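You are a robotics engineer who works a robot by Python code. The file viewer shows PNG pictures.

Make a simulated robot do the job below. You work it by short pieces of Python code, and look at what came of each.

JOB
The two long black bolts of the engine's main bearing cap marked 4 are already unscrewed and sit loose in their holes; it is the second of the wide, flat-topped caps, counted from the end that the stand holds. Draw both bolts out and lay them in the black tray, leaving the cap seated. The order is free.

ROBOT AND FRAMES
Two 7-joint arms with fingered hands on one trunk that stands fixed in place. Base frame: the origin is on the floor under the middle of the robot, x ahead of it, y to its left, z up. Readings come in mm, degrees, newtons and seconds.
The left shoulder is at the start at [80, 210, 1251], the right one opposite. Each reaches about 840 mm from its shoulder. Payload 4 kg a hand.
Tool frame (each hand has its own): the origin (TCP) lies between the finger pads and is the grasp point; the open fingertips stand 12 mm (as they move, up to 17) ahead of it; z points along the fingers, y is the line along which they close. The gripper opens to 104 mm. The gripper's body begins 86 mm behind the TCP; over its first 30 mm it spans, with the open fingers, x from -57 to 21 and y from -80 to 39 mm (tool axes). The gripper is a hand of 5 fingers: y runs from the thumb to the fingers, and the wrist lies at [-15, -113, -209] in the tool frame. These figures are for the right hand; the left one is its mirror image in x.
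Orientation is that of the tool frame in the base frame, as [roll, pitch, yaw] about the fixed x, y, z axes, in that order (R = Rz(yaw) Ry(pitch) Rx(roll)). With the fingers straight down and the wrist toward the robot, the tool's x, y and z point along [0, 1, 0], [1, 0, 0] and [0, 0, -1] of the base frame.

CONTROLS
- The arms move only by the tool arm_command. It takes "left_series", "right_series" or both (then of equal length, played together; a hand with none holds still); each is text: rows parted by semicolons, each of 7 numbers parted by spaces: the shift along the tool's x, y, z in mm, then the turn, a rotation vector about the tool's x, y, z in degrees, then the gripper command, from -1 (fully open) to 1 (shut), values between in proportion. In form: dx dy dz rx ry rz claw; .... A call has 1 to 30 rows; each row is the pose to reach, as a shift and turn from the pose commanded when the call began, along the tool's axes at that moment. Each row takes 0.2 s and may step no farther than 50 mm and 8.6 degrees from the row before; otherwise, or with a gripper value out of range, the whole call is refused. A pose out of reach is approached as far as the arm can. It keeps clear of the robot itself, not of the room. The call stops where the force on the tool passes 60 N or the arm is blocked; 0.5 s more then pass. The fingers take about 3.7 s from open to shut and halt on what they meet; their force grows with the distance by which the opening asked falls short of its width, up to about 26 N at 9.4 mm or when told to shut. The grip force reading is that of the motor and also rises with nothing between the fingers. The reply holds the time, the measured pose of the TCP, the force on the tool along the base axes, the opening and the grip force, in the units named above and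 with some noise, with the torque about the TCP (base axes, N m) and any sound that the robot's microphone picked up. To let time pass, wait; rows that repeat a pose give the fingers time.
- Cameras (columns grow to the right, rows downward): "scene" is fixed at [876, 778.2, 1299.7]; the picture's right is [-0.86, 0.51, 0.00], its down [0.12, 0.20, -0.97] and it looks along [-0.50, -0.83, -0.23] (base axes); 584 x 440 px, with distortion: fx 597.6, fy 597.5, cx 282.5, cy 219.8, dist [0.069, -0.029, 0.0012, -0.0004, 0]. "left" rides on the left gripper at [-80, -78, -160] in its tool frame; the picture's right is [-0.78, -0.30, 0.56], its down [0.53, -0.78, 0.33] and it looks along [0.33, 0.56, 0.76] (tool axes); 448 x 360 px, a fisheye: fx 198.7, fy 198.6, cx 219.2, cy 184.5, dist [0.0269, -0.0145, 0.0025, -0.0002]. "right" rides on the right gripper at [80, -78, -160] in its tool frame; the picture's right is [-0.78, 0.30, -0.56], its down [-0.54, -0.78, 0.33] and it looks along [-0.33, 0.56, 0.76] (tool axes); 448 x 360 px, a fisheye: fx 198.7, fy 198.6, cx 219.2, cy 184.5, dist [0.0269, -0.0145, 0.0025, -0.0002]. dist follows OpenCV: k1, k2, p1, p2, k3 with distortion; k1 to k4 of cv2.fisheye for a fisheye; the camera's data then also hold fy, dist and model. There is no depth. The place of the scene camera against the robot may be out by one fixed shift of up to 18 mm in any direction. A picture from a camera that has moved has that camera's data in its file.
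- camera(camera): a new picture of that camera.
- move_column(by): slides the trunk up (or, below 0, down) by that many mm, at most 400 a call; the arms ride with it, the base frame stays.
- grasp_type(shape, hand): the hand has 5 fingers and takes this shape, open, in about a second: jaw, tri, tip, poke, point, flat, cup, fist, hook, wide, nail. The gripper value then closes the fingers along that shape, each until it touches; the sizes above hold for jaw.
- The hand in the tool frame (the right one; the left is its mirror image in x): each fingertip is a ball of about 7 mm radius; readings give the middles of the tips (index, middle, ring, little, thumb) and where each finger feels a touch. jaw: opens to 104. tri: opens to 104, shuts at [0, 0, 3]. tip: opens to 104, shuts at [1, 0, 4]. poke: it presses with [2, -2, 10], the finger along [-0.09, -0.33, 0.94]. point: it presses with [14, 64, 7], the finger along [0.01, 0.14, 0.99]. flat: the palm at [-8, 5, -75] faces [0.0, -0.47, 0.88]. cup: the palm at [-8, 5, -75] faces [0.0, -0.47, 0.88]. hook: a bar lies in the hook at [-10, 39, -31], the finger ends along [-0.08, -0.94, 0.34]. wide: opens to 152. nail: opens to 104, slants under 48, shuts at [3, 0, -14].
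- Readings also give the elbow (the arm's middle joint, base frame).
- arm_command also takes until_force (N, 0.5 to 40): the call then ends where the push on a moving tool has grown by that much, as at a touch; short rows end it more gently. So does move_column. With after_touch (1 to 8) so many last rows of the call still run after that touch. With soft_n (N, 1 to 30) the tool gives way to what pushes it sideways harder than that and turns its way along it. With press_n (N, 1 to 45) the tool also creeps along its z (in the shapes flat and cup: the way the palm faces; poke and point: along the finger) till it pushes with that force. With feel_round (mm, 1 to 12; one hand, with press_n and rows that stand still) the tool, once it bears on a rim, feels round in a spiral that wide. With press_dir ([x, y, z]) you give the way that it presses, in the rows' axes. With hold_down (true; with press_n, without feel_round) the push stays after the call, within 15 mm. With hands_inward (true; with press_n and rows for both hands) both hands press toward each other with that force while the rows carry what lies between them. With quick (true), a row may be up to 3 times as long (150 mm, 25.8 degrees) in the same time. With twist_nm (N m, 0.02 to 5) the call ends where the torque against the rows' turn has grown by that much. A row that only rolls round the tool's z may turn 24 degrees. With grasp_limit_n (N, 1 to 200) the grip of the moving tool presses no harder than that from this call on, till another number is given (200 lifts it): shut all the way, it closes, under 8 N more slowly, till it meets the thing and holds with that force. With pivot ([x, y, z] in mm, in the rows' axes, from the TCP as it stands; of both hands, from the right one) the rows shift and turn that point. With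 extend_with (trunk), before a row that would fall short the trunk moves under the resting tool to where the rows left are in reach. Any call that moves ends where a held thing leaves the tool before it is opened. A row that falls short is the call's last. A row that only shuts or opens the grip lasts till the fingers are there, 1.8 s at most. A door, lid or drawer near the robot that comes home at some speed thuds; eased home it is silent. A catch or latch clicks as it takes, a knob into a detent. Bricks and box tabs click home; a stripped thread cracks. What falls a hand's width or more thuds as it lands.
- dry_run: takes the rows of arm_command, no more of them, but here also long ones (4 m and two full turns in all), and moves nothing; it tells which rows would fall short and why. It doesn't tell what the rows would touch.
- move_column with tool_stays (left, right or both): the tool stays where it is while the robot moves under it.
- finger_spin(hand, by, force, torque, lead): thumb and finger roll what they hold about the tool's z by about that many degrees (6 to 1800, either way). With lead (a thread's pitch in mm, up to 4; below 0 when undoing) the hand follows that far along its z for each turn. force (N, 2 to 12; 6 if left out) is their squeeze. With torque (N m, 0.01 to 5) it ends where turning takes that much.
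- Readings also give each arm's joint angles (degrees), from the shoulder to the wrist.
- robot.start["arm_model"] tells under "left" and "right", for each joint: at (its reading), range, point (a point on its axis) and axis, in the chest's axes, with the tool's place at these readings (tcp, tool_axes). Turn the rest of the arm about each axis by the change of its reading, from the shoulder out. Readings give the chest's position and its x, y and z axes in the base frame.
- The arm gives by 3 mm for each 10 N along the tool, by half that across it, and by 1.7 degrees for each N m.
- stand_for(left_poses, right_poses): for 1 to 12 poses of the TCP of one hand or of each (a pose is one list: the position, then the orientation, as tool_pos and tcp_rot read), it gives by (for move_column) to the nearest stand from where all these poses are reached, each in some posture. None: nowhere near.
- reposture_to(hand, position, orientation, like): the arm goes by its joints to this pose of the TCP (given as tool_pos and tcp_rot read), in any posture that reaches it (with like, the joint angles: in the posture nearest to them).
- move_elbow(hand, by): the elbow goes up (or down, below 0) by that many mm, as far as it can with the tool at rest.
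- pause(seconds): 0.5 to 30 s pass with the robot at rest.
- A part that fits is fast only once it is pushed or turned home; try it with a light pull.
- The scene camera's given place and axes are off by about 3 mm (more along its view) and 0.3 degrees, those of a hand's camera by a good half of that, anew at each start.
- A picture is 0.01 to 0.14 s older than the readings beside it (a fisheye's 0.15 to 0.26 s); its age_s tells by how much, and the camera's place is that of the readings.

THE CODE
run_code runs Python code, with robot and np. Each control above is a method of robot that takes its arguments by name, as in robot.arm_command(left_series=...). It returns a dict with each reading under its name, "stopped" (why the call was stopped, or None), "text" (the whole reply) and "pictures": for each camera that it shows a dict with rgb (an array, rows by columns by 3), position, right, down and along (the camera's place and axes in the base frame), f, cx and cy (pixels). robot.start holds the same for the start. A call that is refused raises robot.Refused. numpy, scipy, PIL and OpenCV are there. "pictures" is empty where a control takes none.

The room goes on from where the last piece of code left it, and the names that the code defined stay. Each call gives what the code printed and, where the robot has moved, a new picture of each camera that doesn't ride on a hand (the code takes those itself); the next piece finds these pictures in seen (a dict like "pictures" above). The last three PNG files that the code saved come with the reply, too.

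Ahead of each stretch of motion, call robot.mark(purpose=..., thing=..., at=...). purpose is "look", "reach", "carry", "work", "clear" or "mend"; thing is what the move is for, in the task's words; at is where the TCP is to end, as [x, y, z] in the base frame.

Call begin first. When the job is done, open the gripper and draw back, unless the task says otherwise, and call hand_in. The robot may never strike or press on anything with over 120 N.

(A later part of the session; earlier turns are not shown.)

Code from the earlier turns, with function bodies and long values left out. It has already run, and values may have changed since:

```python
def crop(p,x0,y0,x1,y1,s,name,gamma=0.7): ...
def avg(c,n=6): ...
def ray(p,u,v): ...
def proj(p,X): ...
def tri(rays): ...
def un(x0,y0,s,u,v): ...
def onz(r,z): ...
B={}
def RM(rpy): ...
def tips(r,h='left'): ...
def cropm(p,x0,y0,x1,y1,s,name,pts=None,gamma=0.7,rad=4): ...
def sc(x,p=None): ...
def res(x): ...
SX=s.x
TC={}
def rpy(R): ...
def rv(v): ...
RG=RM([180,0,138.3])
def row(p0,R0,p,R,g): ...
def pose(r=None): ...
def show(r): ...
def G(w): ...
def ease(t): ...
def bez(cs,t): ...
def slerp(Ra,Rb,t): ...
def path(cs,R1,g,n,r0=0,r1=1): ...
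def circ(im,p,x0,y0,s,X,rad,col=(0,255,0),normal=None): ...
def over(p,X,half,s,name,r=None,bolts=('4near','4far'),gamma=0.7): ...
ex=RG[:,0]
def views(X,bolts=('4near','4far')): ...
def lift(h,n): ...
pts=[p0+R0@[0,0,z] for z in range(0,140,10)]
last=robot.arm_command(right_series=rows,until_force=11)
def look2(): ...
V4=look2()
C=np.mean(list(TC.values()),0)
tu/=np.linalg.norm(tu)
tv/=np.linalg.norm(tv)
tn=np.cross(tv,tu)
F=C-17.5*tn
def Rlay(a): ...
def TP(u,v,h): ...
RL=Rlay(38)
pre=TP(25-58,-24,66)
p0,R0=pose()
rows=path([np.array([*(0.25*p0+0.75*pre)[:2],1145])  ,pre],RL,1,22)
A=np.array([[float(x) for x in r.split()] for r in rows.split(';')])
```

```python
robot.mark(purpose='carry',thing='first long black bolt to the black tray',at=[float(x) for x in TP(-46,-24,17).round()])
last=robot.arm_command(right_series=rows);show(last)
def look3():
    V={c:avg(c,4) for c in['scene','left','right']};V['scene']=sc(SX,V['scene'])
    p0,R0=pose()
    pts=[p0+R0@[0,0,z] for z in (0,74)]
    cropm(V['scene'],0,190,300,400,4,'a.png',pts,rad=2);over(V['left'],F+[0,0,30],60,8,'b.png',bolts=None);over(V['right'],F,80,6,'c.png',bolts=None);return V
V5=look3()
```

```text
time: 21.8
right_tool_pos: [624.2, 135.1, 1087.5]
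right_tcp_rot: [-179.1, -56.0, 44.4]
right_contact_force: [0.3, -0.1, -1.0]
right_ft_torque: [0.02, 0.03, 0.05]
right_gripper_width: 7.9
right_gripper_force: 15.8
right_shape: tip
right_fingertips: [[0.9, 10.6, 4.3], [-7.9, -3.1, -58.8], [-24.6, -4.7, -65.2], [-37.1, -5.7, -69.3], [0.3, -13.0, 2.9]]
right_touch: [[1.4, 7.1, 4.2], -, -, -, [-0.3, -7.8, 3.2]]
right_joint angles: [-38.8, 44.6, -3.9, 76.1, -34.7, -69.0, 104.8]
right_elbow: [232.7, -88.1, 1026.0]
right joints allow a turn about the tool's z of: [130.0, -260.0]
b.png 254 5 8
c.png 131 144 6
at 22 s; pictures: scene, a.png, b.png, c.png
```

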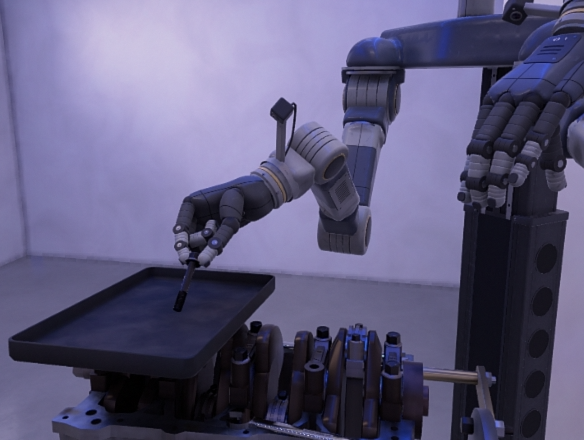

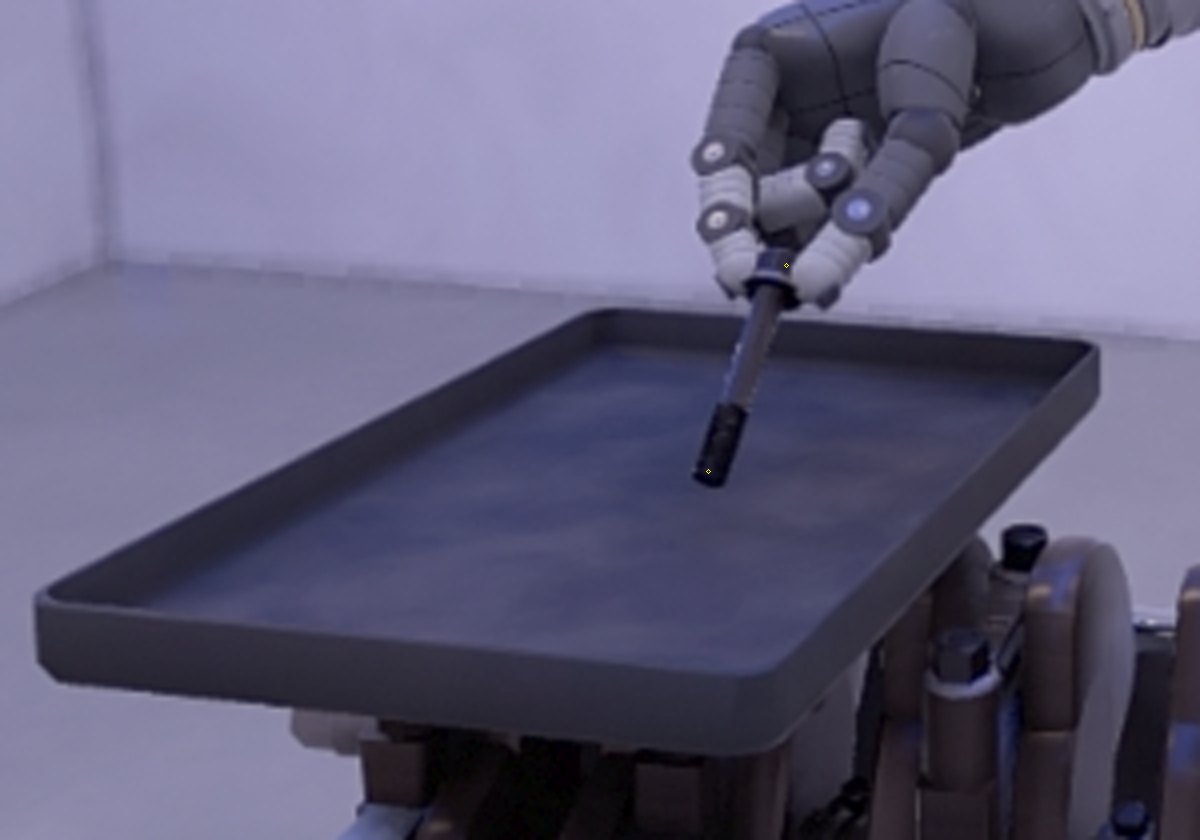

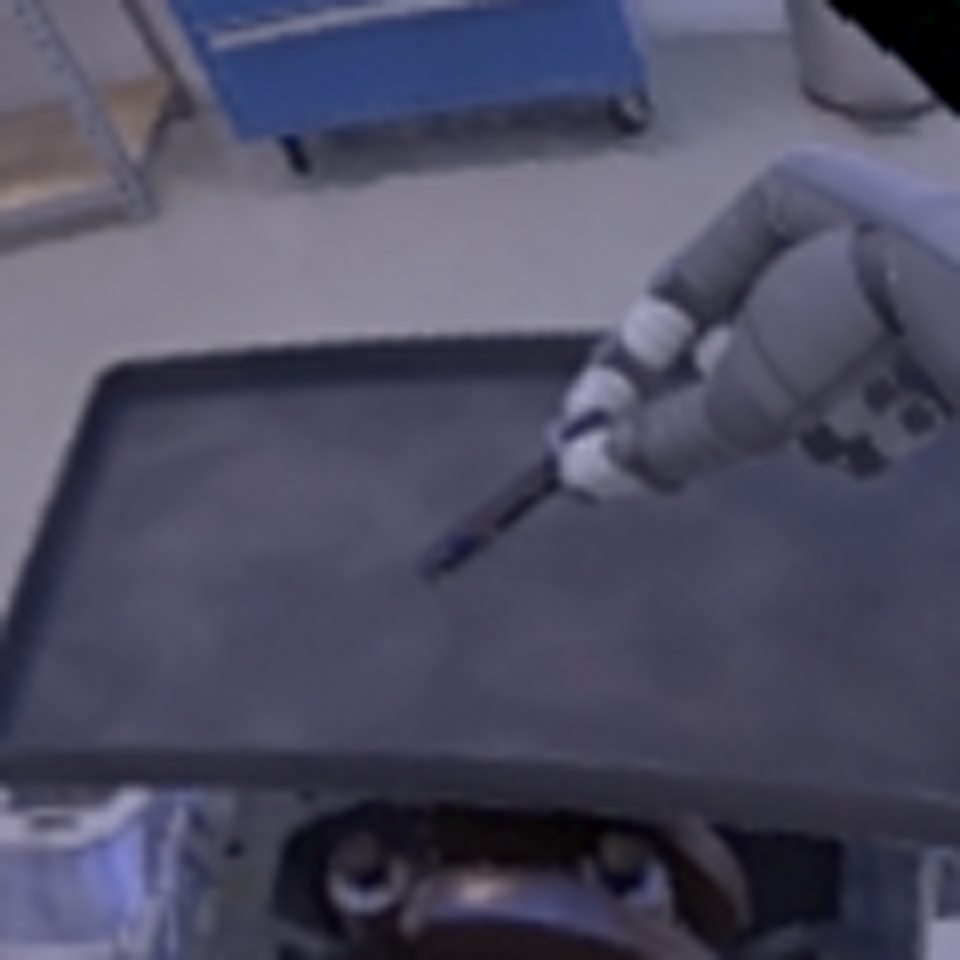

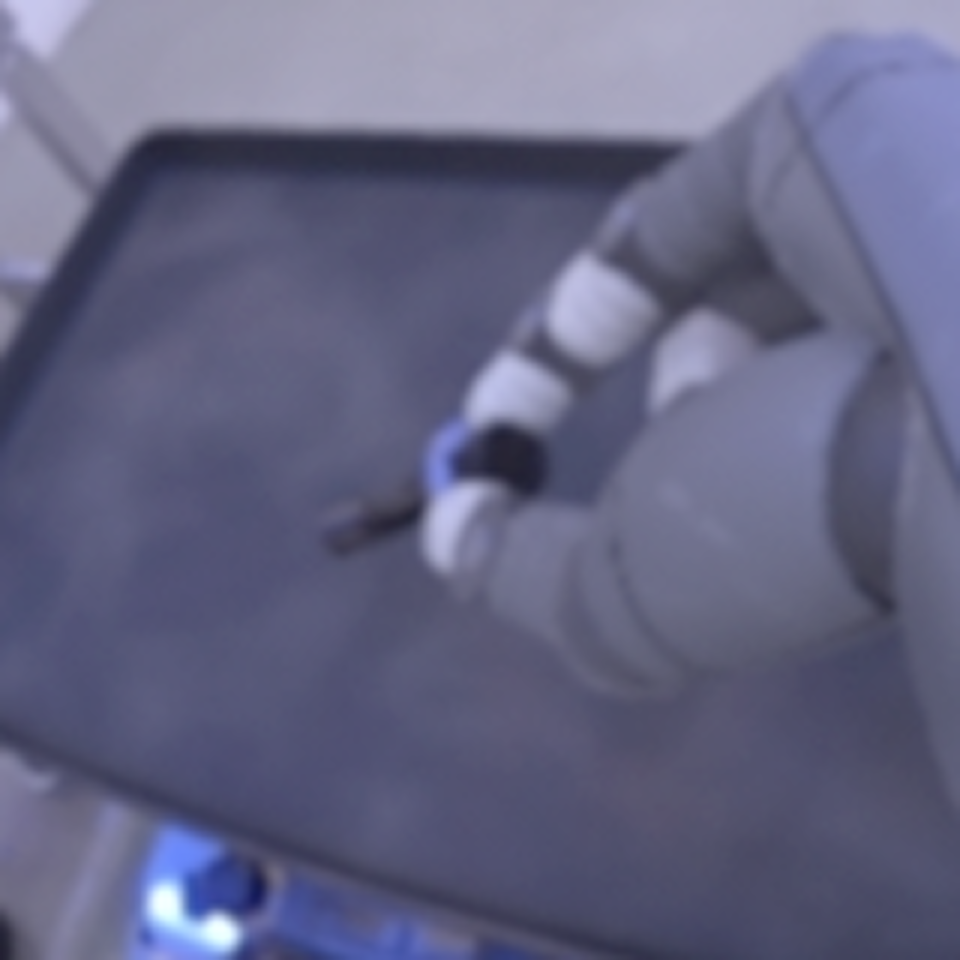

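```python
def layrows(v,utip=25,hs=(62,57,52,47,42,37,32,27,23,20,18)):
    p0,R0=pose();rows=[]
    for h in hs:
        s=min(np.radians(38),np.arcsin((h-6.2)/70))
        rows.append(row(p0,R0,TP(utip-2.8-70*np.cos(s),v,h),R0,1))
    return ';'.join(rows)
last=robot.arm_command(right_series=layrows(-24),until_force=4,grasp_limit_n=9);show(last)
print((pose()[0]-F)@np.stack([tu,tv,tn],1))
V6=look3()
```

```text
time: 24.5
right_tool_pos: [619.0, 125.5, 1038.9]
right_tcp_rot: [-179.0, -56.0, 44.4]
right_contact_force: [0.5, 0.2, 0.9]
right_ft_torque: [0.0, 0.0, 0.0]
right_gripper_width: 9.0
right_gripper_force: 8.9
right_shape: tip
right_fingertips: [[0.8, 10.6, 4.3], [-7.9, -3.1, -58.8], [-24.6, -4.7, -65.2], [-37.1, -5.7, -69.3], [2.1, -12.2, 3.3]]
right_touch: [[0.8, 6.6, 4.3], -, -, -, [0.5, -7.8, 4.4]]
right_joint angles: [-38.3, 38.2, -4.1, 76.4, -36.5, -63.9, 108.6]
right_elbow: [216.0, -107.2, 1001.8]
right joints allow a turn about the tool's z of: [160.0, -300.0]
[-47.6 -21.8  17.4]
b.png 254 5 8
c.png 108 125 6
at 25 s; pictures: scene, a.png, b.png, c.png
```

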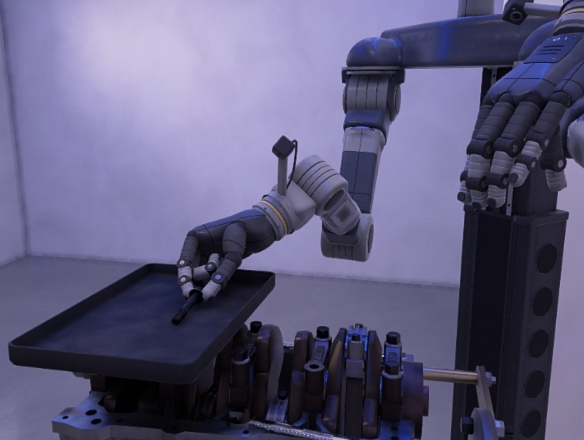

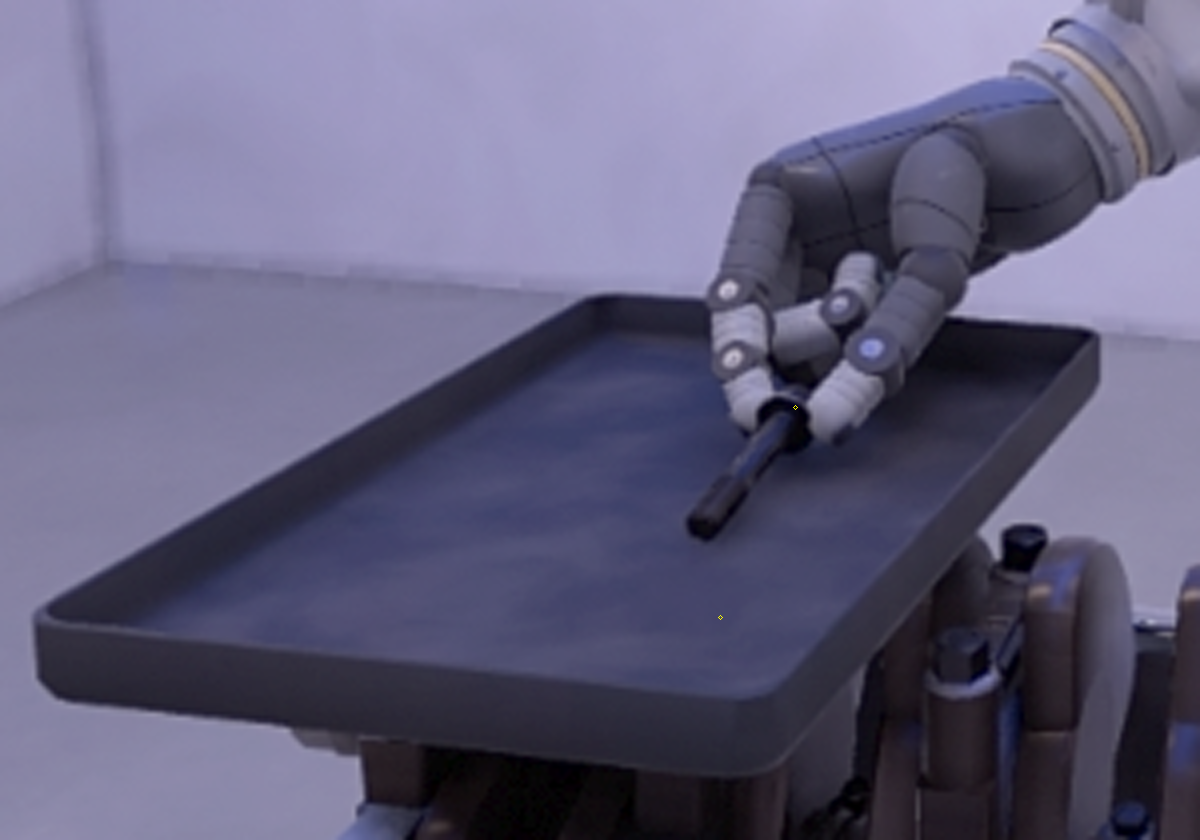

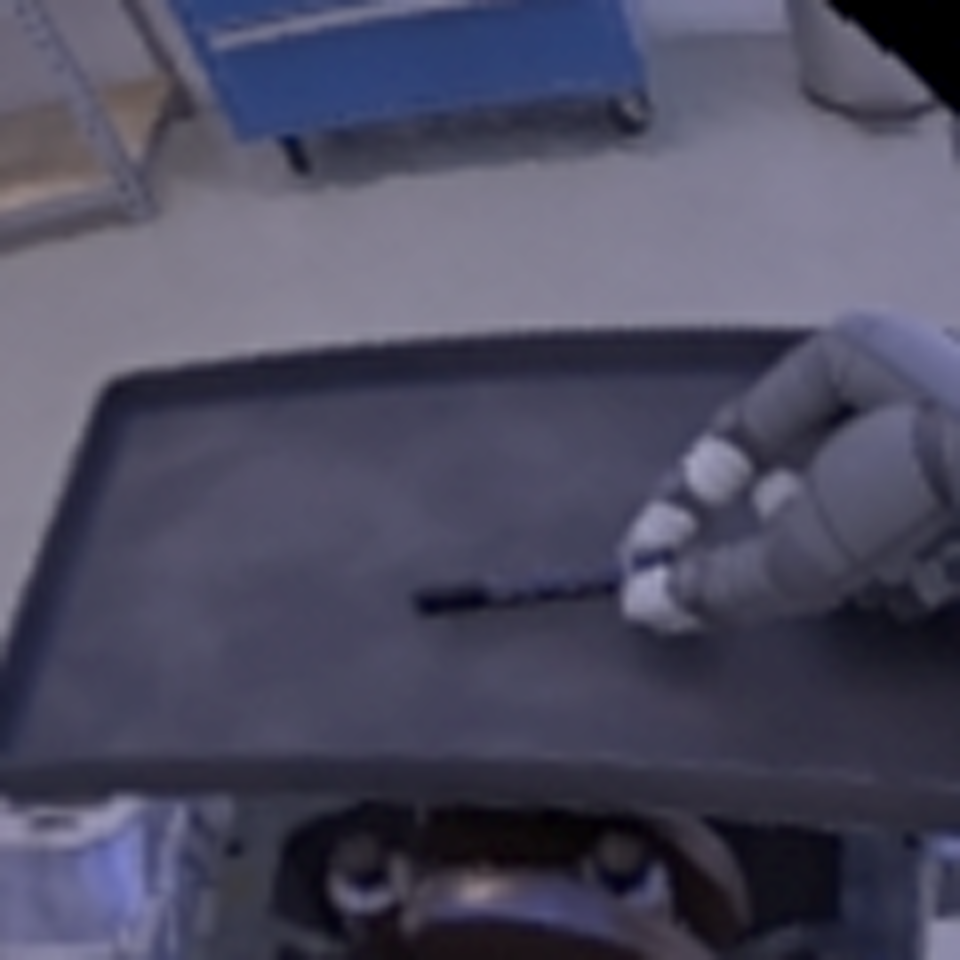

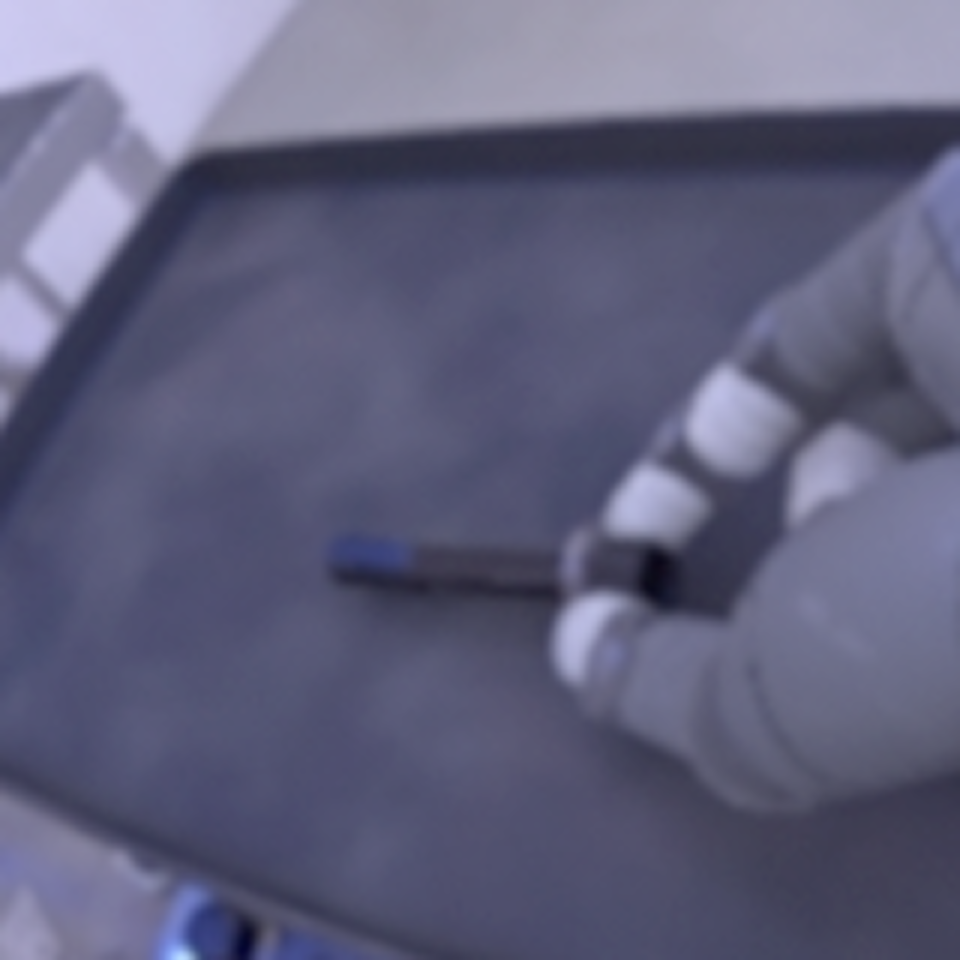

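```python
robot.mark(purpose='clear',thing='first long black bolt, laid in the black tray',at=[float(x) for x in pose()[0].round()])
last=robot.arm_command(right_series=f'0 0 0 0 0 0 {G(32):.3f}');show(last)
V7=look3()
```

```text
time: 26.2
right_tool_pos: [618.7, 127.4, 1039.7]
right_tcp_rot: [-179.2, -56.0, 44.5]
right_contact_force: [-0.7, -0.6, -0.2]
right_mean force: [-0.21, -0.2, -0.31]
right_ft_torque: [-0.01, 0.03, 0.0]
right_gripper_width: 29.2
right_gripper_force: 0.1
right_shape: tip
right_fingertips: [[0.3, 22.8, 3.7], [-9.2, -3.7, -46.4], [-25.5, -7.2, -55.7], [-36.0, -7.9, -63.0], [0.1, -24.6, 4.4]]
right_joint angles: [-38.4, 38.3, -4.1, 76.3, -36.5, -63.9, 108.6]
right_elbow: [212.8, -104.3, 1002.3]
right joints allow a turn about the tool's z of: [160.0, -300.0]
b.png 254 5 8
c.png 110 125 6
at 26 s; pictures: scene, a.png, b.png, c.png
```

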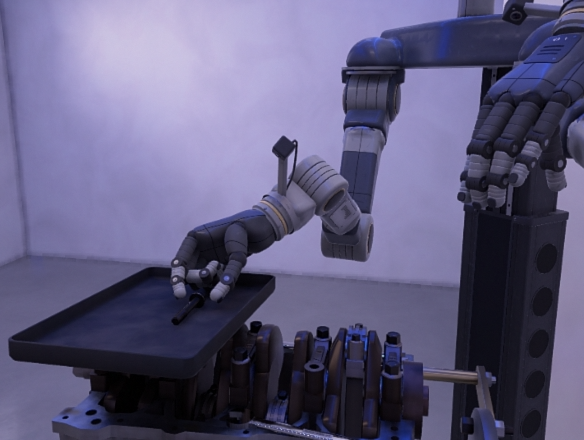

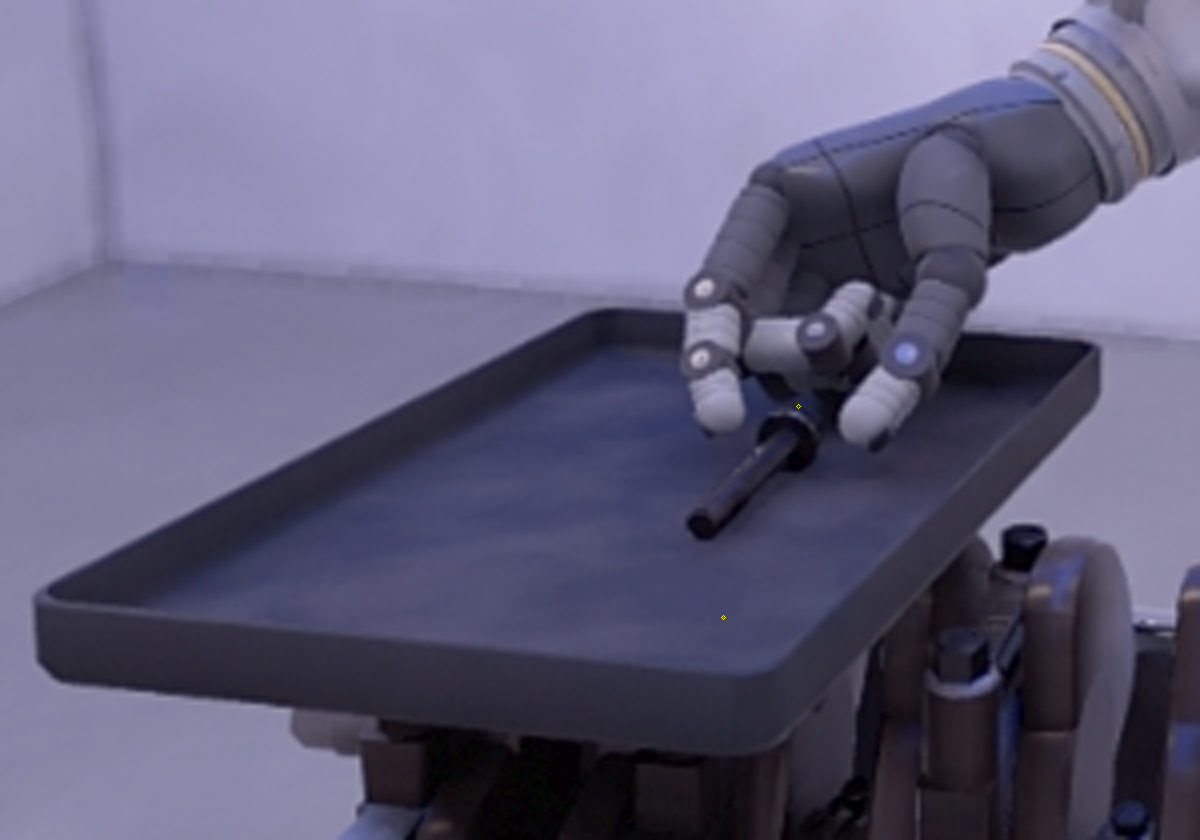

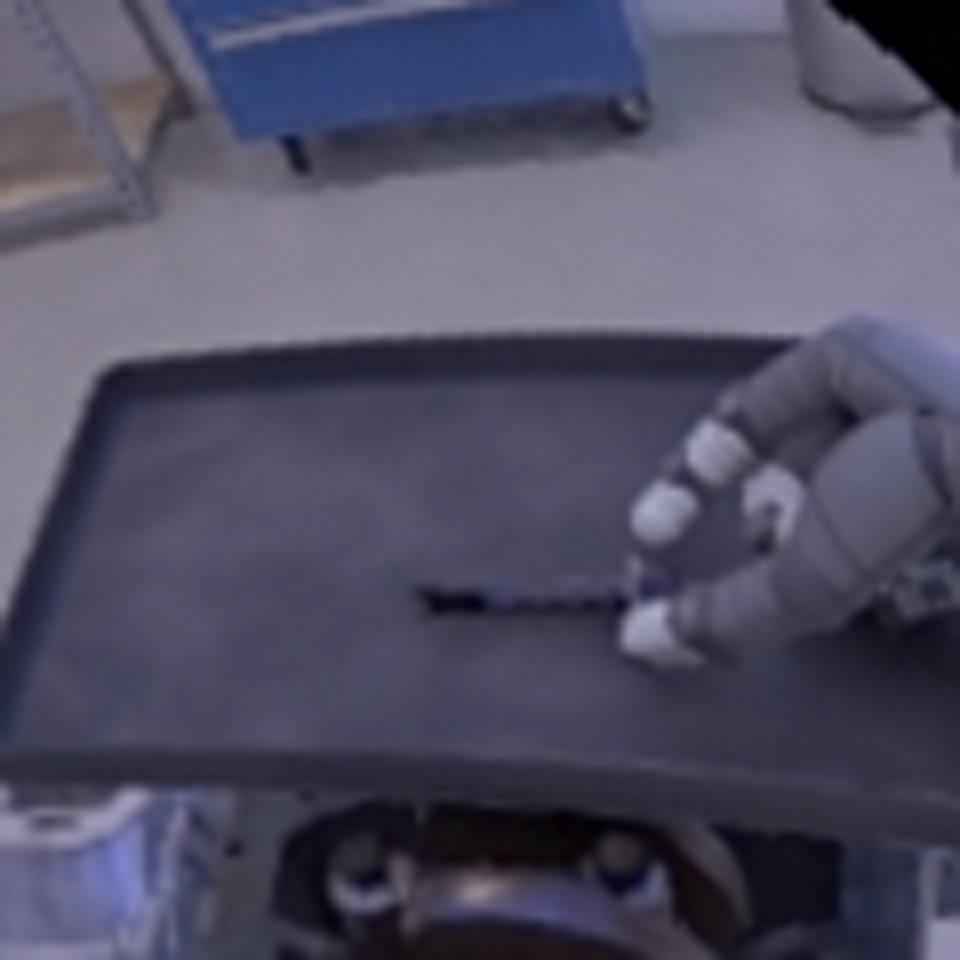

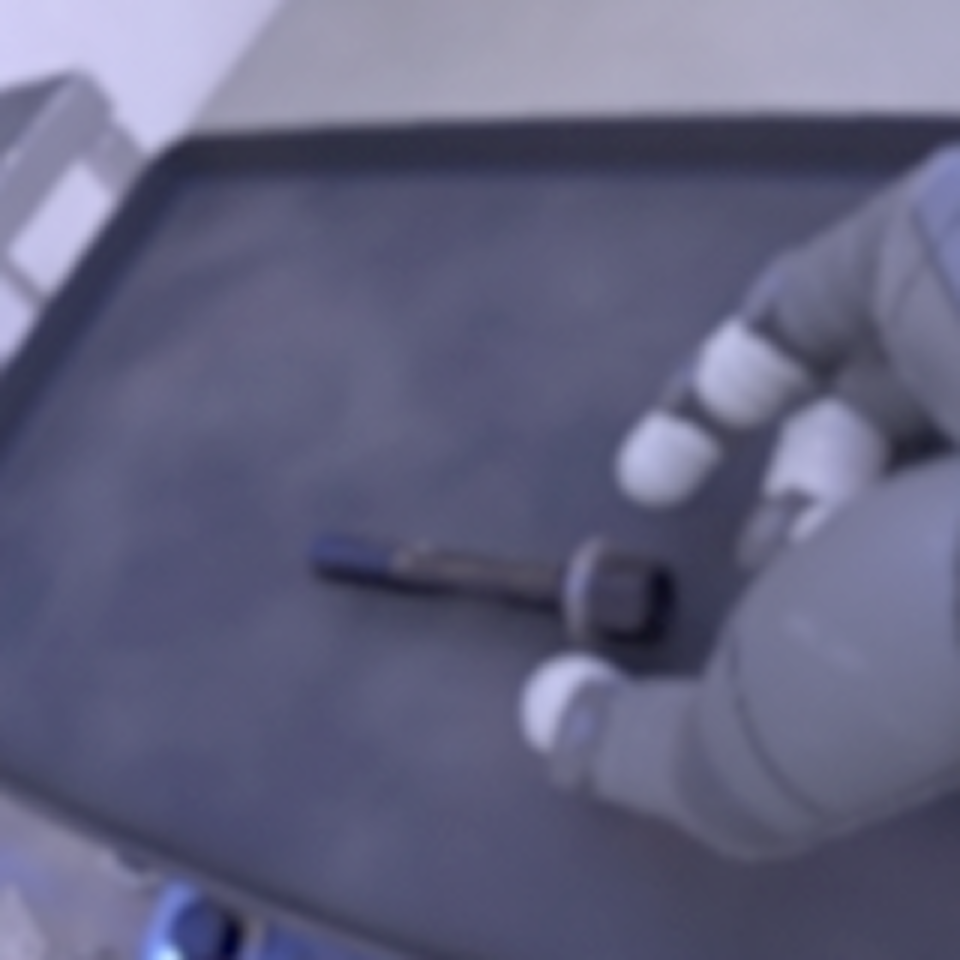

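```python
b=B['4far']
rows=path([pose()[0]+[0,0,85],b+[10,-10,115],b+[0,0,42]],RG,G(32),25,0.1,0.97)
p0,R0=pose()
A=np.array([[float(x) for x in r.split()] for r in rows.split(';')])
print(np.linalg.norm(np.diff(A[:,3:6],axis=0),axis=1).max())
for a in A[::3]:
    R=R0@rv(a[3:6]);p=p0+R0@a[:3];print(p,'little',p+R@[-53,20,-50])
d=robot.dry_run(right_series=rows)['text'];print(d)
if d.startswith('every row'):
    robot.mark(purpose='reach',thing='second long black bolt of main bearing cap 4',at=[514,242,1010])
    last=robot.arm_command(right_series=rows);show(last)
    V8=views(b+[0,0,15],bolts=('4far',))
```

```text
7.260068870196755
[ 618.7  127.4 1040.9] little [ 582.7   63.  1024.7]
[ 617.4  128.8 1056. ] little [ 582.7   63.4 1040.8]
[ 609.6  137.5 1079.3] little [ 584.8   66.6 1071.2]
[ 591.4  157.5 1098.6] little [ 584.5   82.5 1103.5]
[ 565.8  185.8 1105.4] little [ 580.7  114.7 1126.3]
[ 540.6  213.4 1097.6] little [ 574.9  156.1 1133. ]
[ 523.4  232.1 1079.5] little [ 570.1  193.3 1124.5]
[ 515.9  240.2 1060.8] little [ 567.8  215.9 1110. ]
[ 514.3  241.8 1052.5] little [ 567.1  221.5 1102.4]
every row is in reach
right fingertips at the last pose, as now bent (base frame): [[529.0, 258.0, 1048.0], [518.0, 232.0, 1099.0], [528.0, 219.0, 1108.0], [535.0, 211.0, 1115.0], [498.0, 223.0, 1048.0]]
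time: 31.6
right_tool_pos: [514.2, 241.9, 1052.9]
right_tcp_rot: [179.8, -0.3, 138.1]
right_contact_force: [0.5, -0.2, -0.4]
right_ft_torque: [0.0, -0.01, -0.03]
right_gripper_width: 29.2
right_gripper_force: 0.0
right_shape: tip
right_fingertips: [[0.3, 22.8, 3.7], [-9.2, -3.7, -46.4], [-25.2, -6.7, -55.0], [-37.1, -7.3, -61.4], [0.1, -24.6, 4.4]]
right_joint angles: [-34.2, 64.5, -20.9, 56.7, 18.0, -80.7, 5.4]
right_elbow: [297.8, -68.4, 1106.7]
right joints allow a turn about the tool's z of: [80.0, -60.0]
a.png 274 267 10
b.png 297 110 16
c.png 154 177 10
at 32 s; pictures: scene, a.png, b.png, c.png
```

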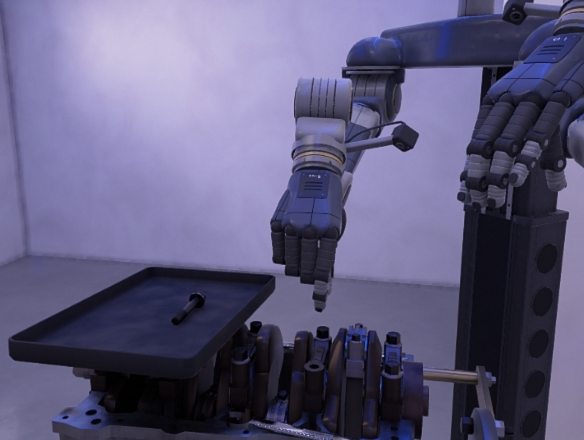

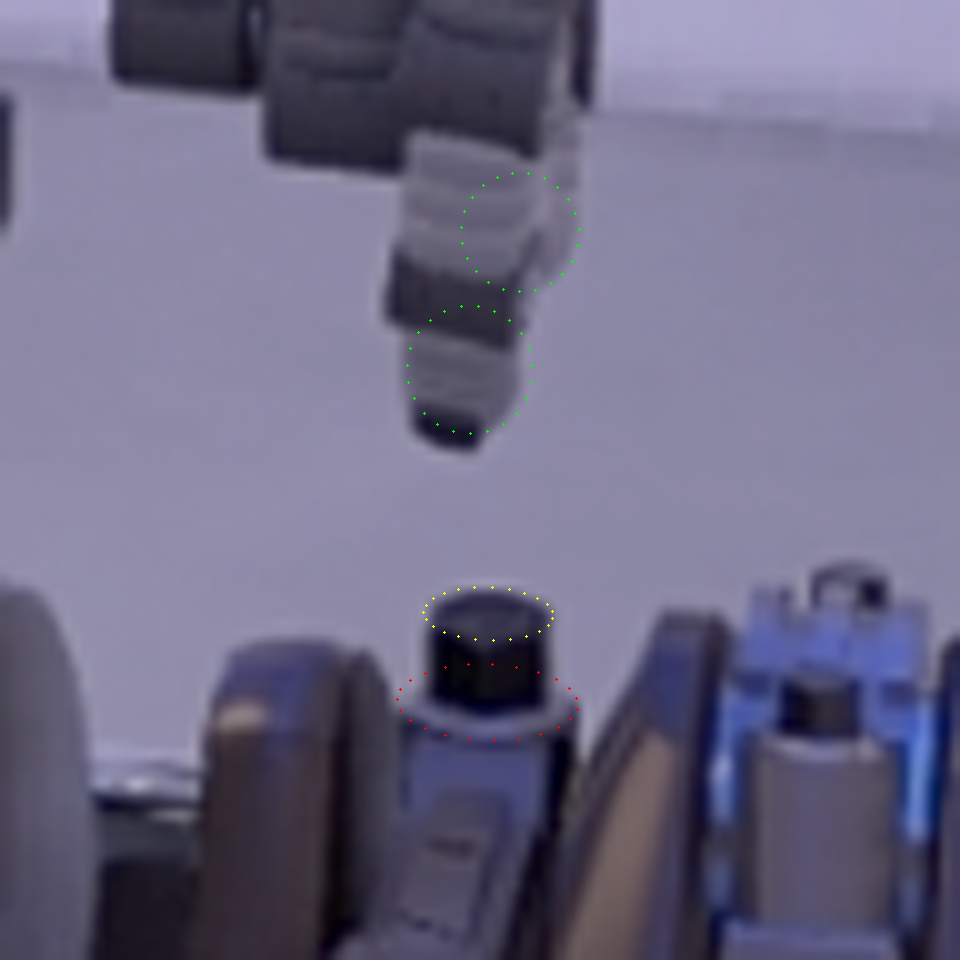

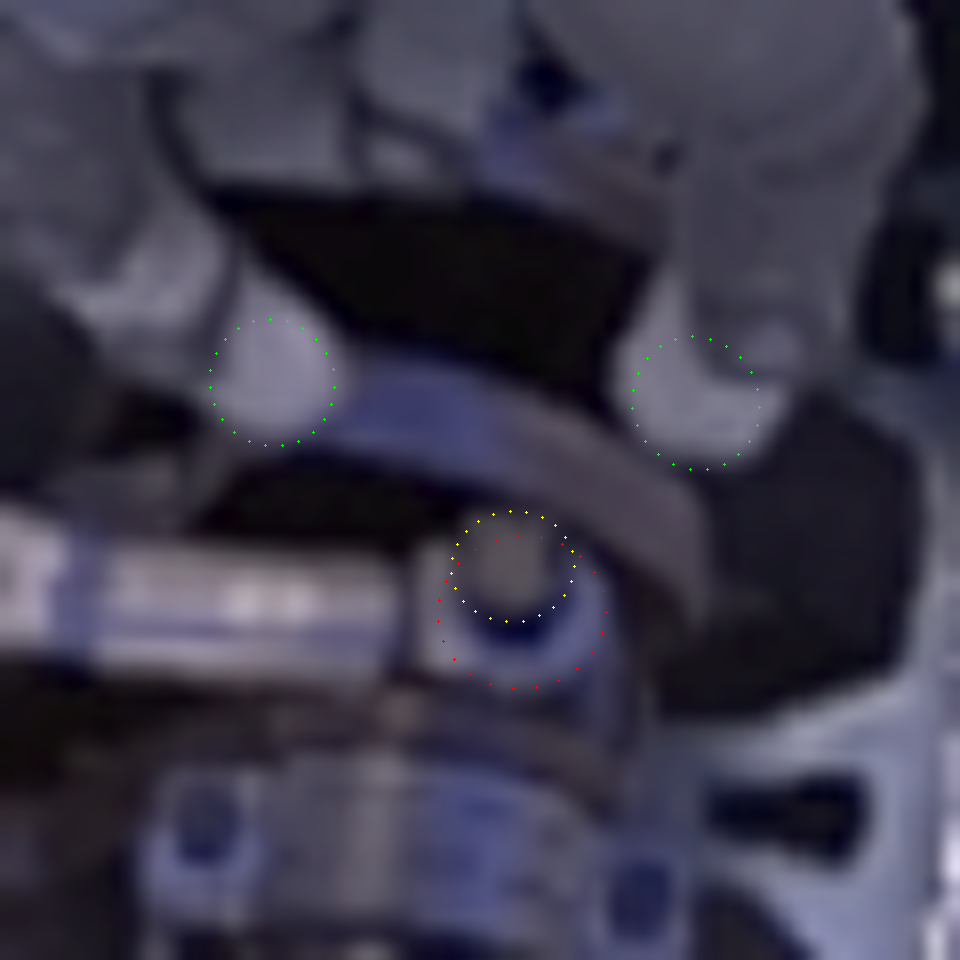

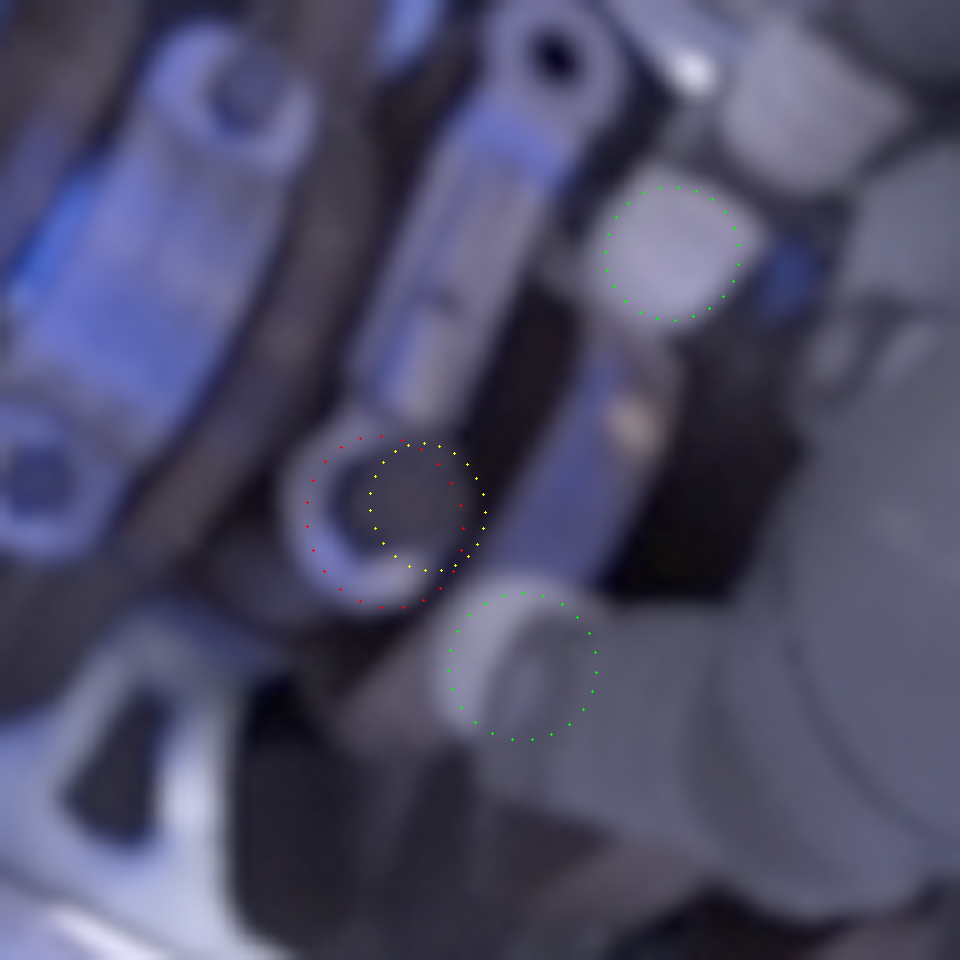

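```python
tgt=b+0.8*ex;tgt[2]=1010.2
last=robot.arm_command(right_series=path([tgt],RG,G(26),7),until_force=3);show(last)
V9=views(b,bolts=('4far',))
```

```text
time: 34.0
right_tool_pos: [514.5, 240.9, 1009.4]
right_tcp_rot: [-179.9, 0.3, 138.4]
right_contact_force: [0.7, 1.1, -0.1]
right_ft_torque: [-0.01, 0.0, -0.01]
right_gripper_width: 25.7
right_gripper_force: 0.1
right_shape: tip
right_fingertips: [[-0.3, 20.0, 4.2], [-9.2, -3.7, -46.4], [-25.2, -6.7, -55.0], [-37.1, -7.3, -61.4], [-0.1, -20.8, 3.1]]
right_joint angles: [-34.1, 60.1, -21.7, 56.0, 17.0, -76.0, 4.6]
right_elbow: [295.4, -74.9, 1087.6]
right joints allow a turn about the tool's z of: [80.0, -60.0]
a.png 274 279 10
b.png 298 114 16
c.png 167 172 10
at 34 s; pictures: scene, a.png, b.png, c.png
```

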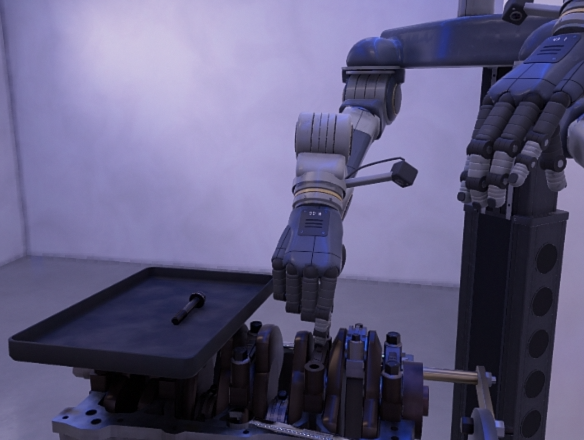

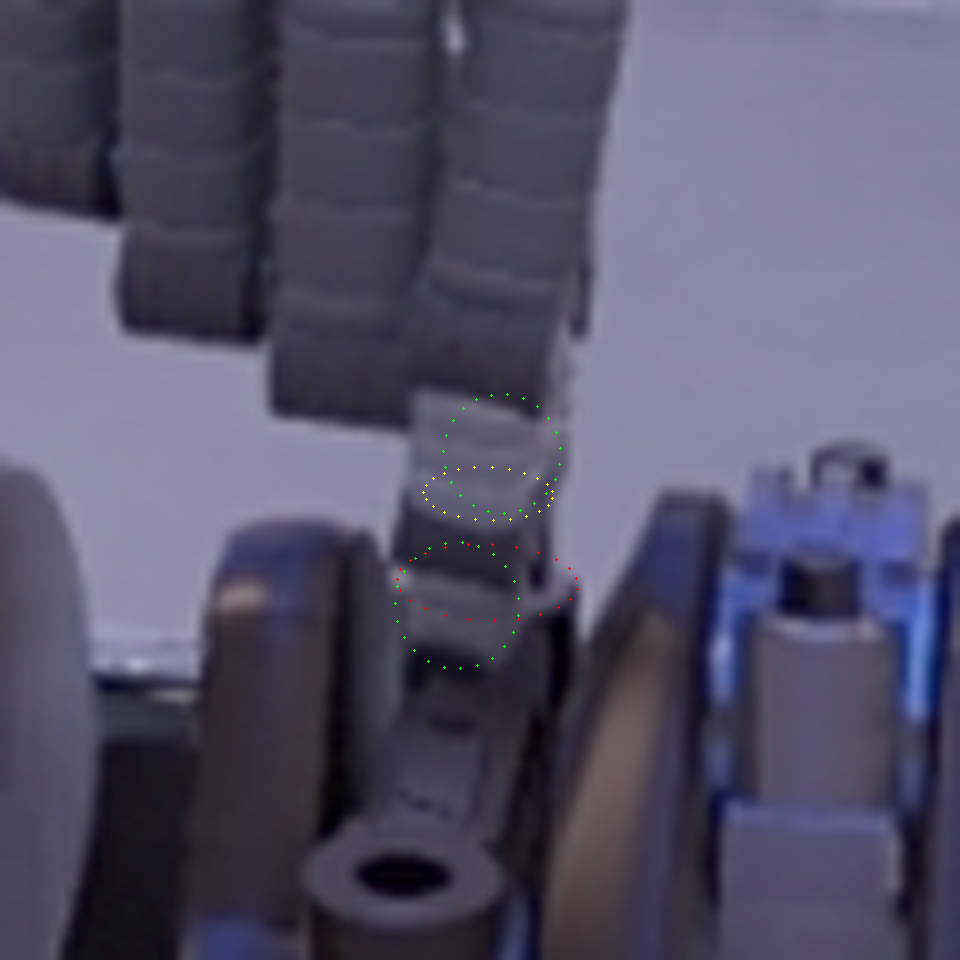

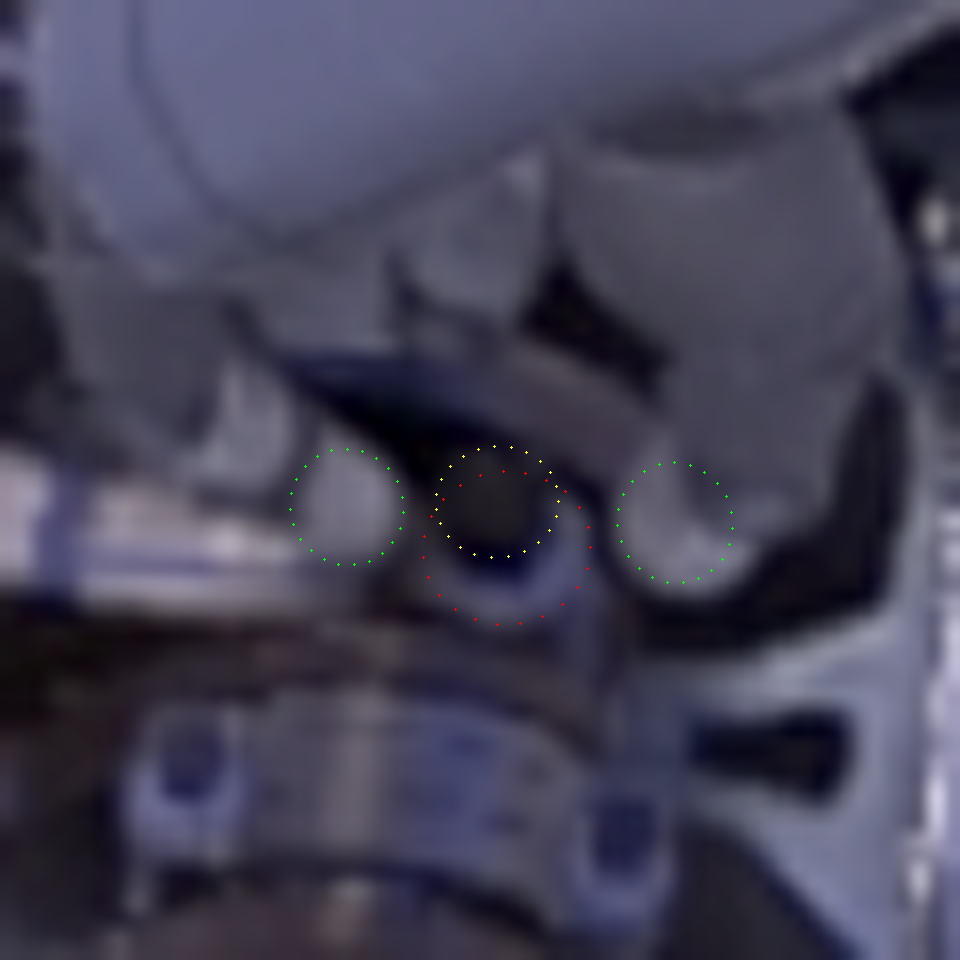

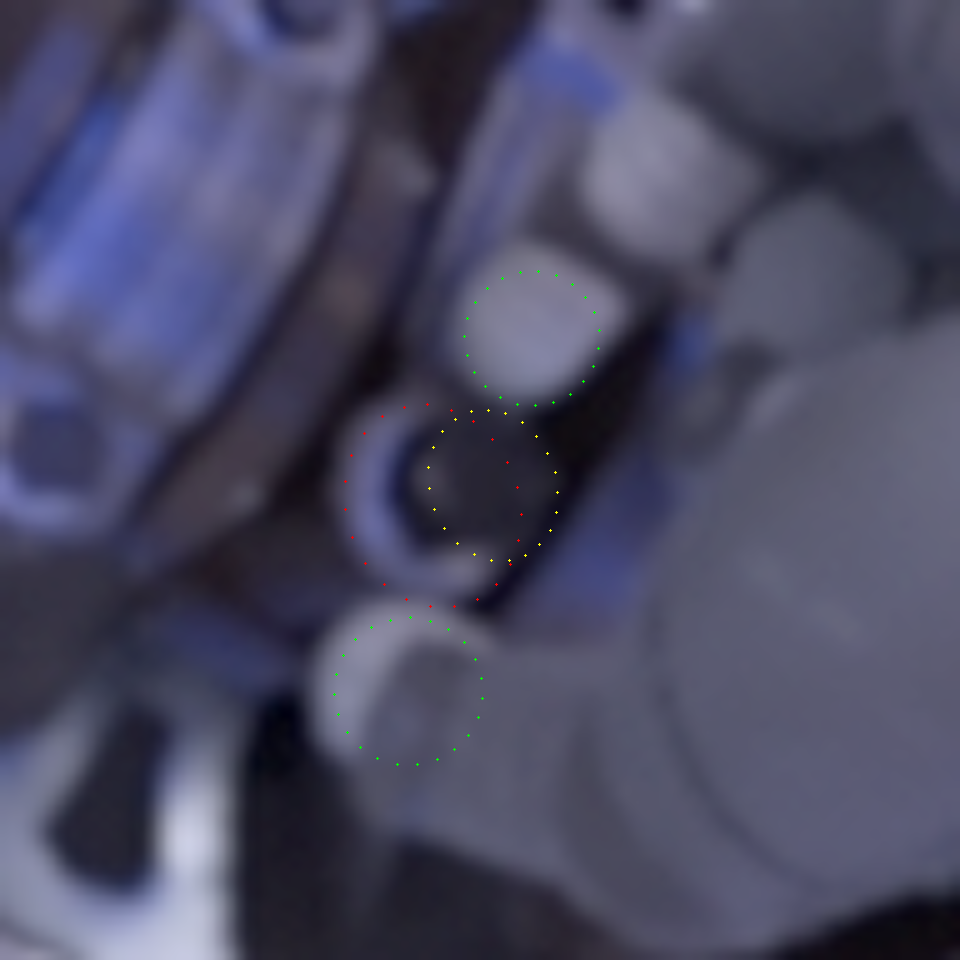

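```python
last=robot.arm_command(right_series='0.5 0.3 0 0 0 0 1;0.5 0.3 0 0 0 0 1',grasp_limit_n=16);show(last)
if last['right_gripper_force']>12 and 6<last['right_gripper_width']<15:
    robot.mark(purpose='work',thing='second long black bolt of main bearing cap 4',at=[514,242,1110])
    last=robot.arm_command(right_series=lift(100,10),until_force=11);show(last)
V10=look2()
```

```text
time: 35.8
right_tool_pos: [513.7, 242.0, 1010.2]
right_tcp_rot: [180.0, 0.2, 138.4]
right_contact_force: [-0.1, 0.6, 0.3]
right_ft_torque: [0.05, -0.02, 0.0]
right_gripper_width: 9.3
right_gripper_force: 15.4
right_shape: tip
right_fingertips: [[3.0, 9.4, 4.8], [-8.8, -3.4, -55.5], [-24.6, -6.3, -63.1], [-36.5, -7.3, -68.9], [-2.3, -12.9, 3.1]]
right_touch: [[1.2, 6.1, 5.0], -, -, -, [-1.9, -6.2, 3.2]]
right_joint angles: [-34.1, 60.1, -21.6, 56.0, 17.0, -75.9, 4.7]
right_elbow: [289.2, -74.0, 1086.9]
right joints allow a turn about the tool's z of: [80.0, -60.0]
time: 40.5
right_tool_pos: [513.2, 243.1, 1109.2]
right_tcp_rot: [-179.9, 0.3, 138.5]
right_contact_force: [0.0, 0.3, -0.5]
right_ft_torque: [-0.01, 0.03, -0.01]
right_gripper_width: 9.4
right_gripper_force: 16.0
right_shape: tip
right_fingertips: [[0.3, 12.4, 3.9], [-8.6, -2.4, -58.0], [-24.7, -3.9, -65.8], [-37.5, -5.3, -69.3], [0.4, -10.2, 2.4]]
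right_touch: [[0.4, 7.7, 3.9], -, -, -, [0.2, -5.7, 2.6]]
right_joint angles: [-35.2, 71.8, -19.7, 54.7, 18.7, -86.4, 4.9]
right_elbow: [312.0, -55.4, 1140.5]
right joints allow a turn about the tool's z of: [80.0, -60.0]
b.png 265 74 8
c.png 129 168 8
at 40 s; pictures: scene, a.png, b.png, c.png
```

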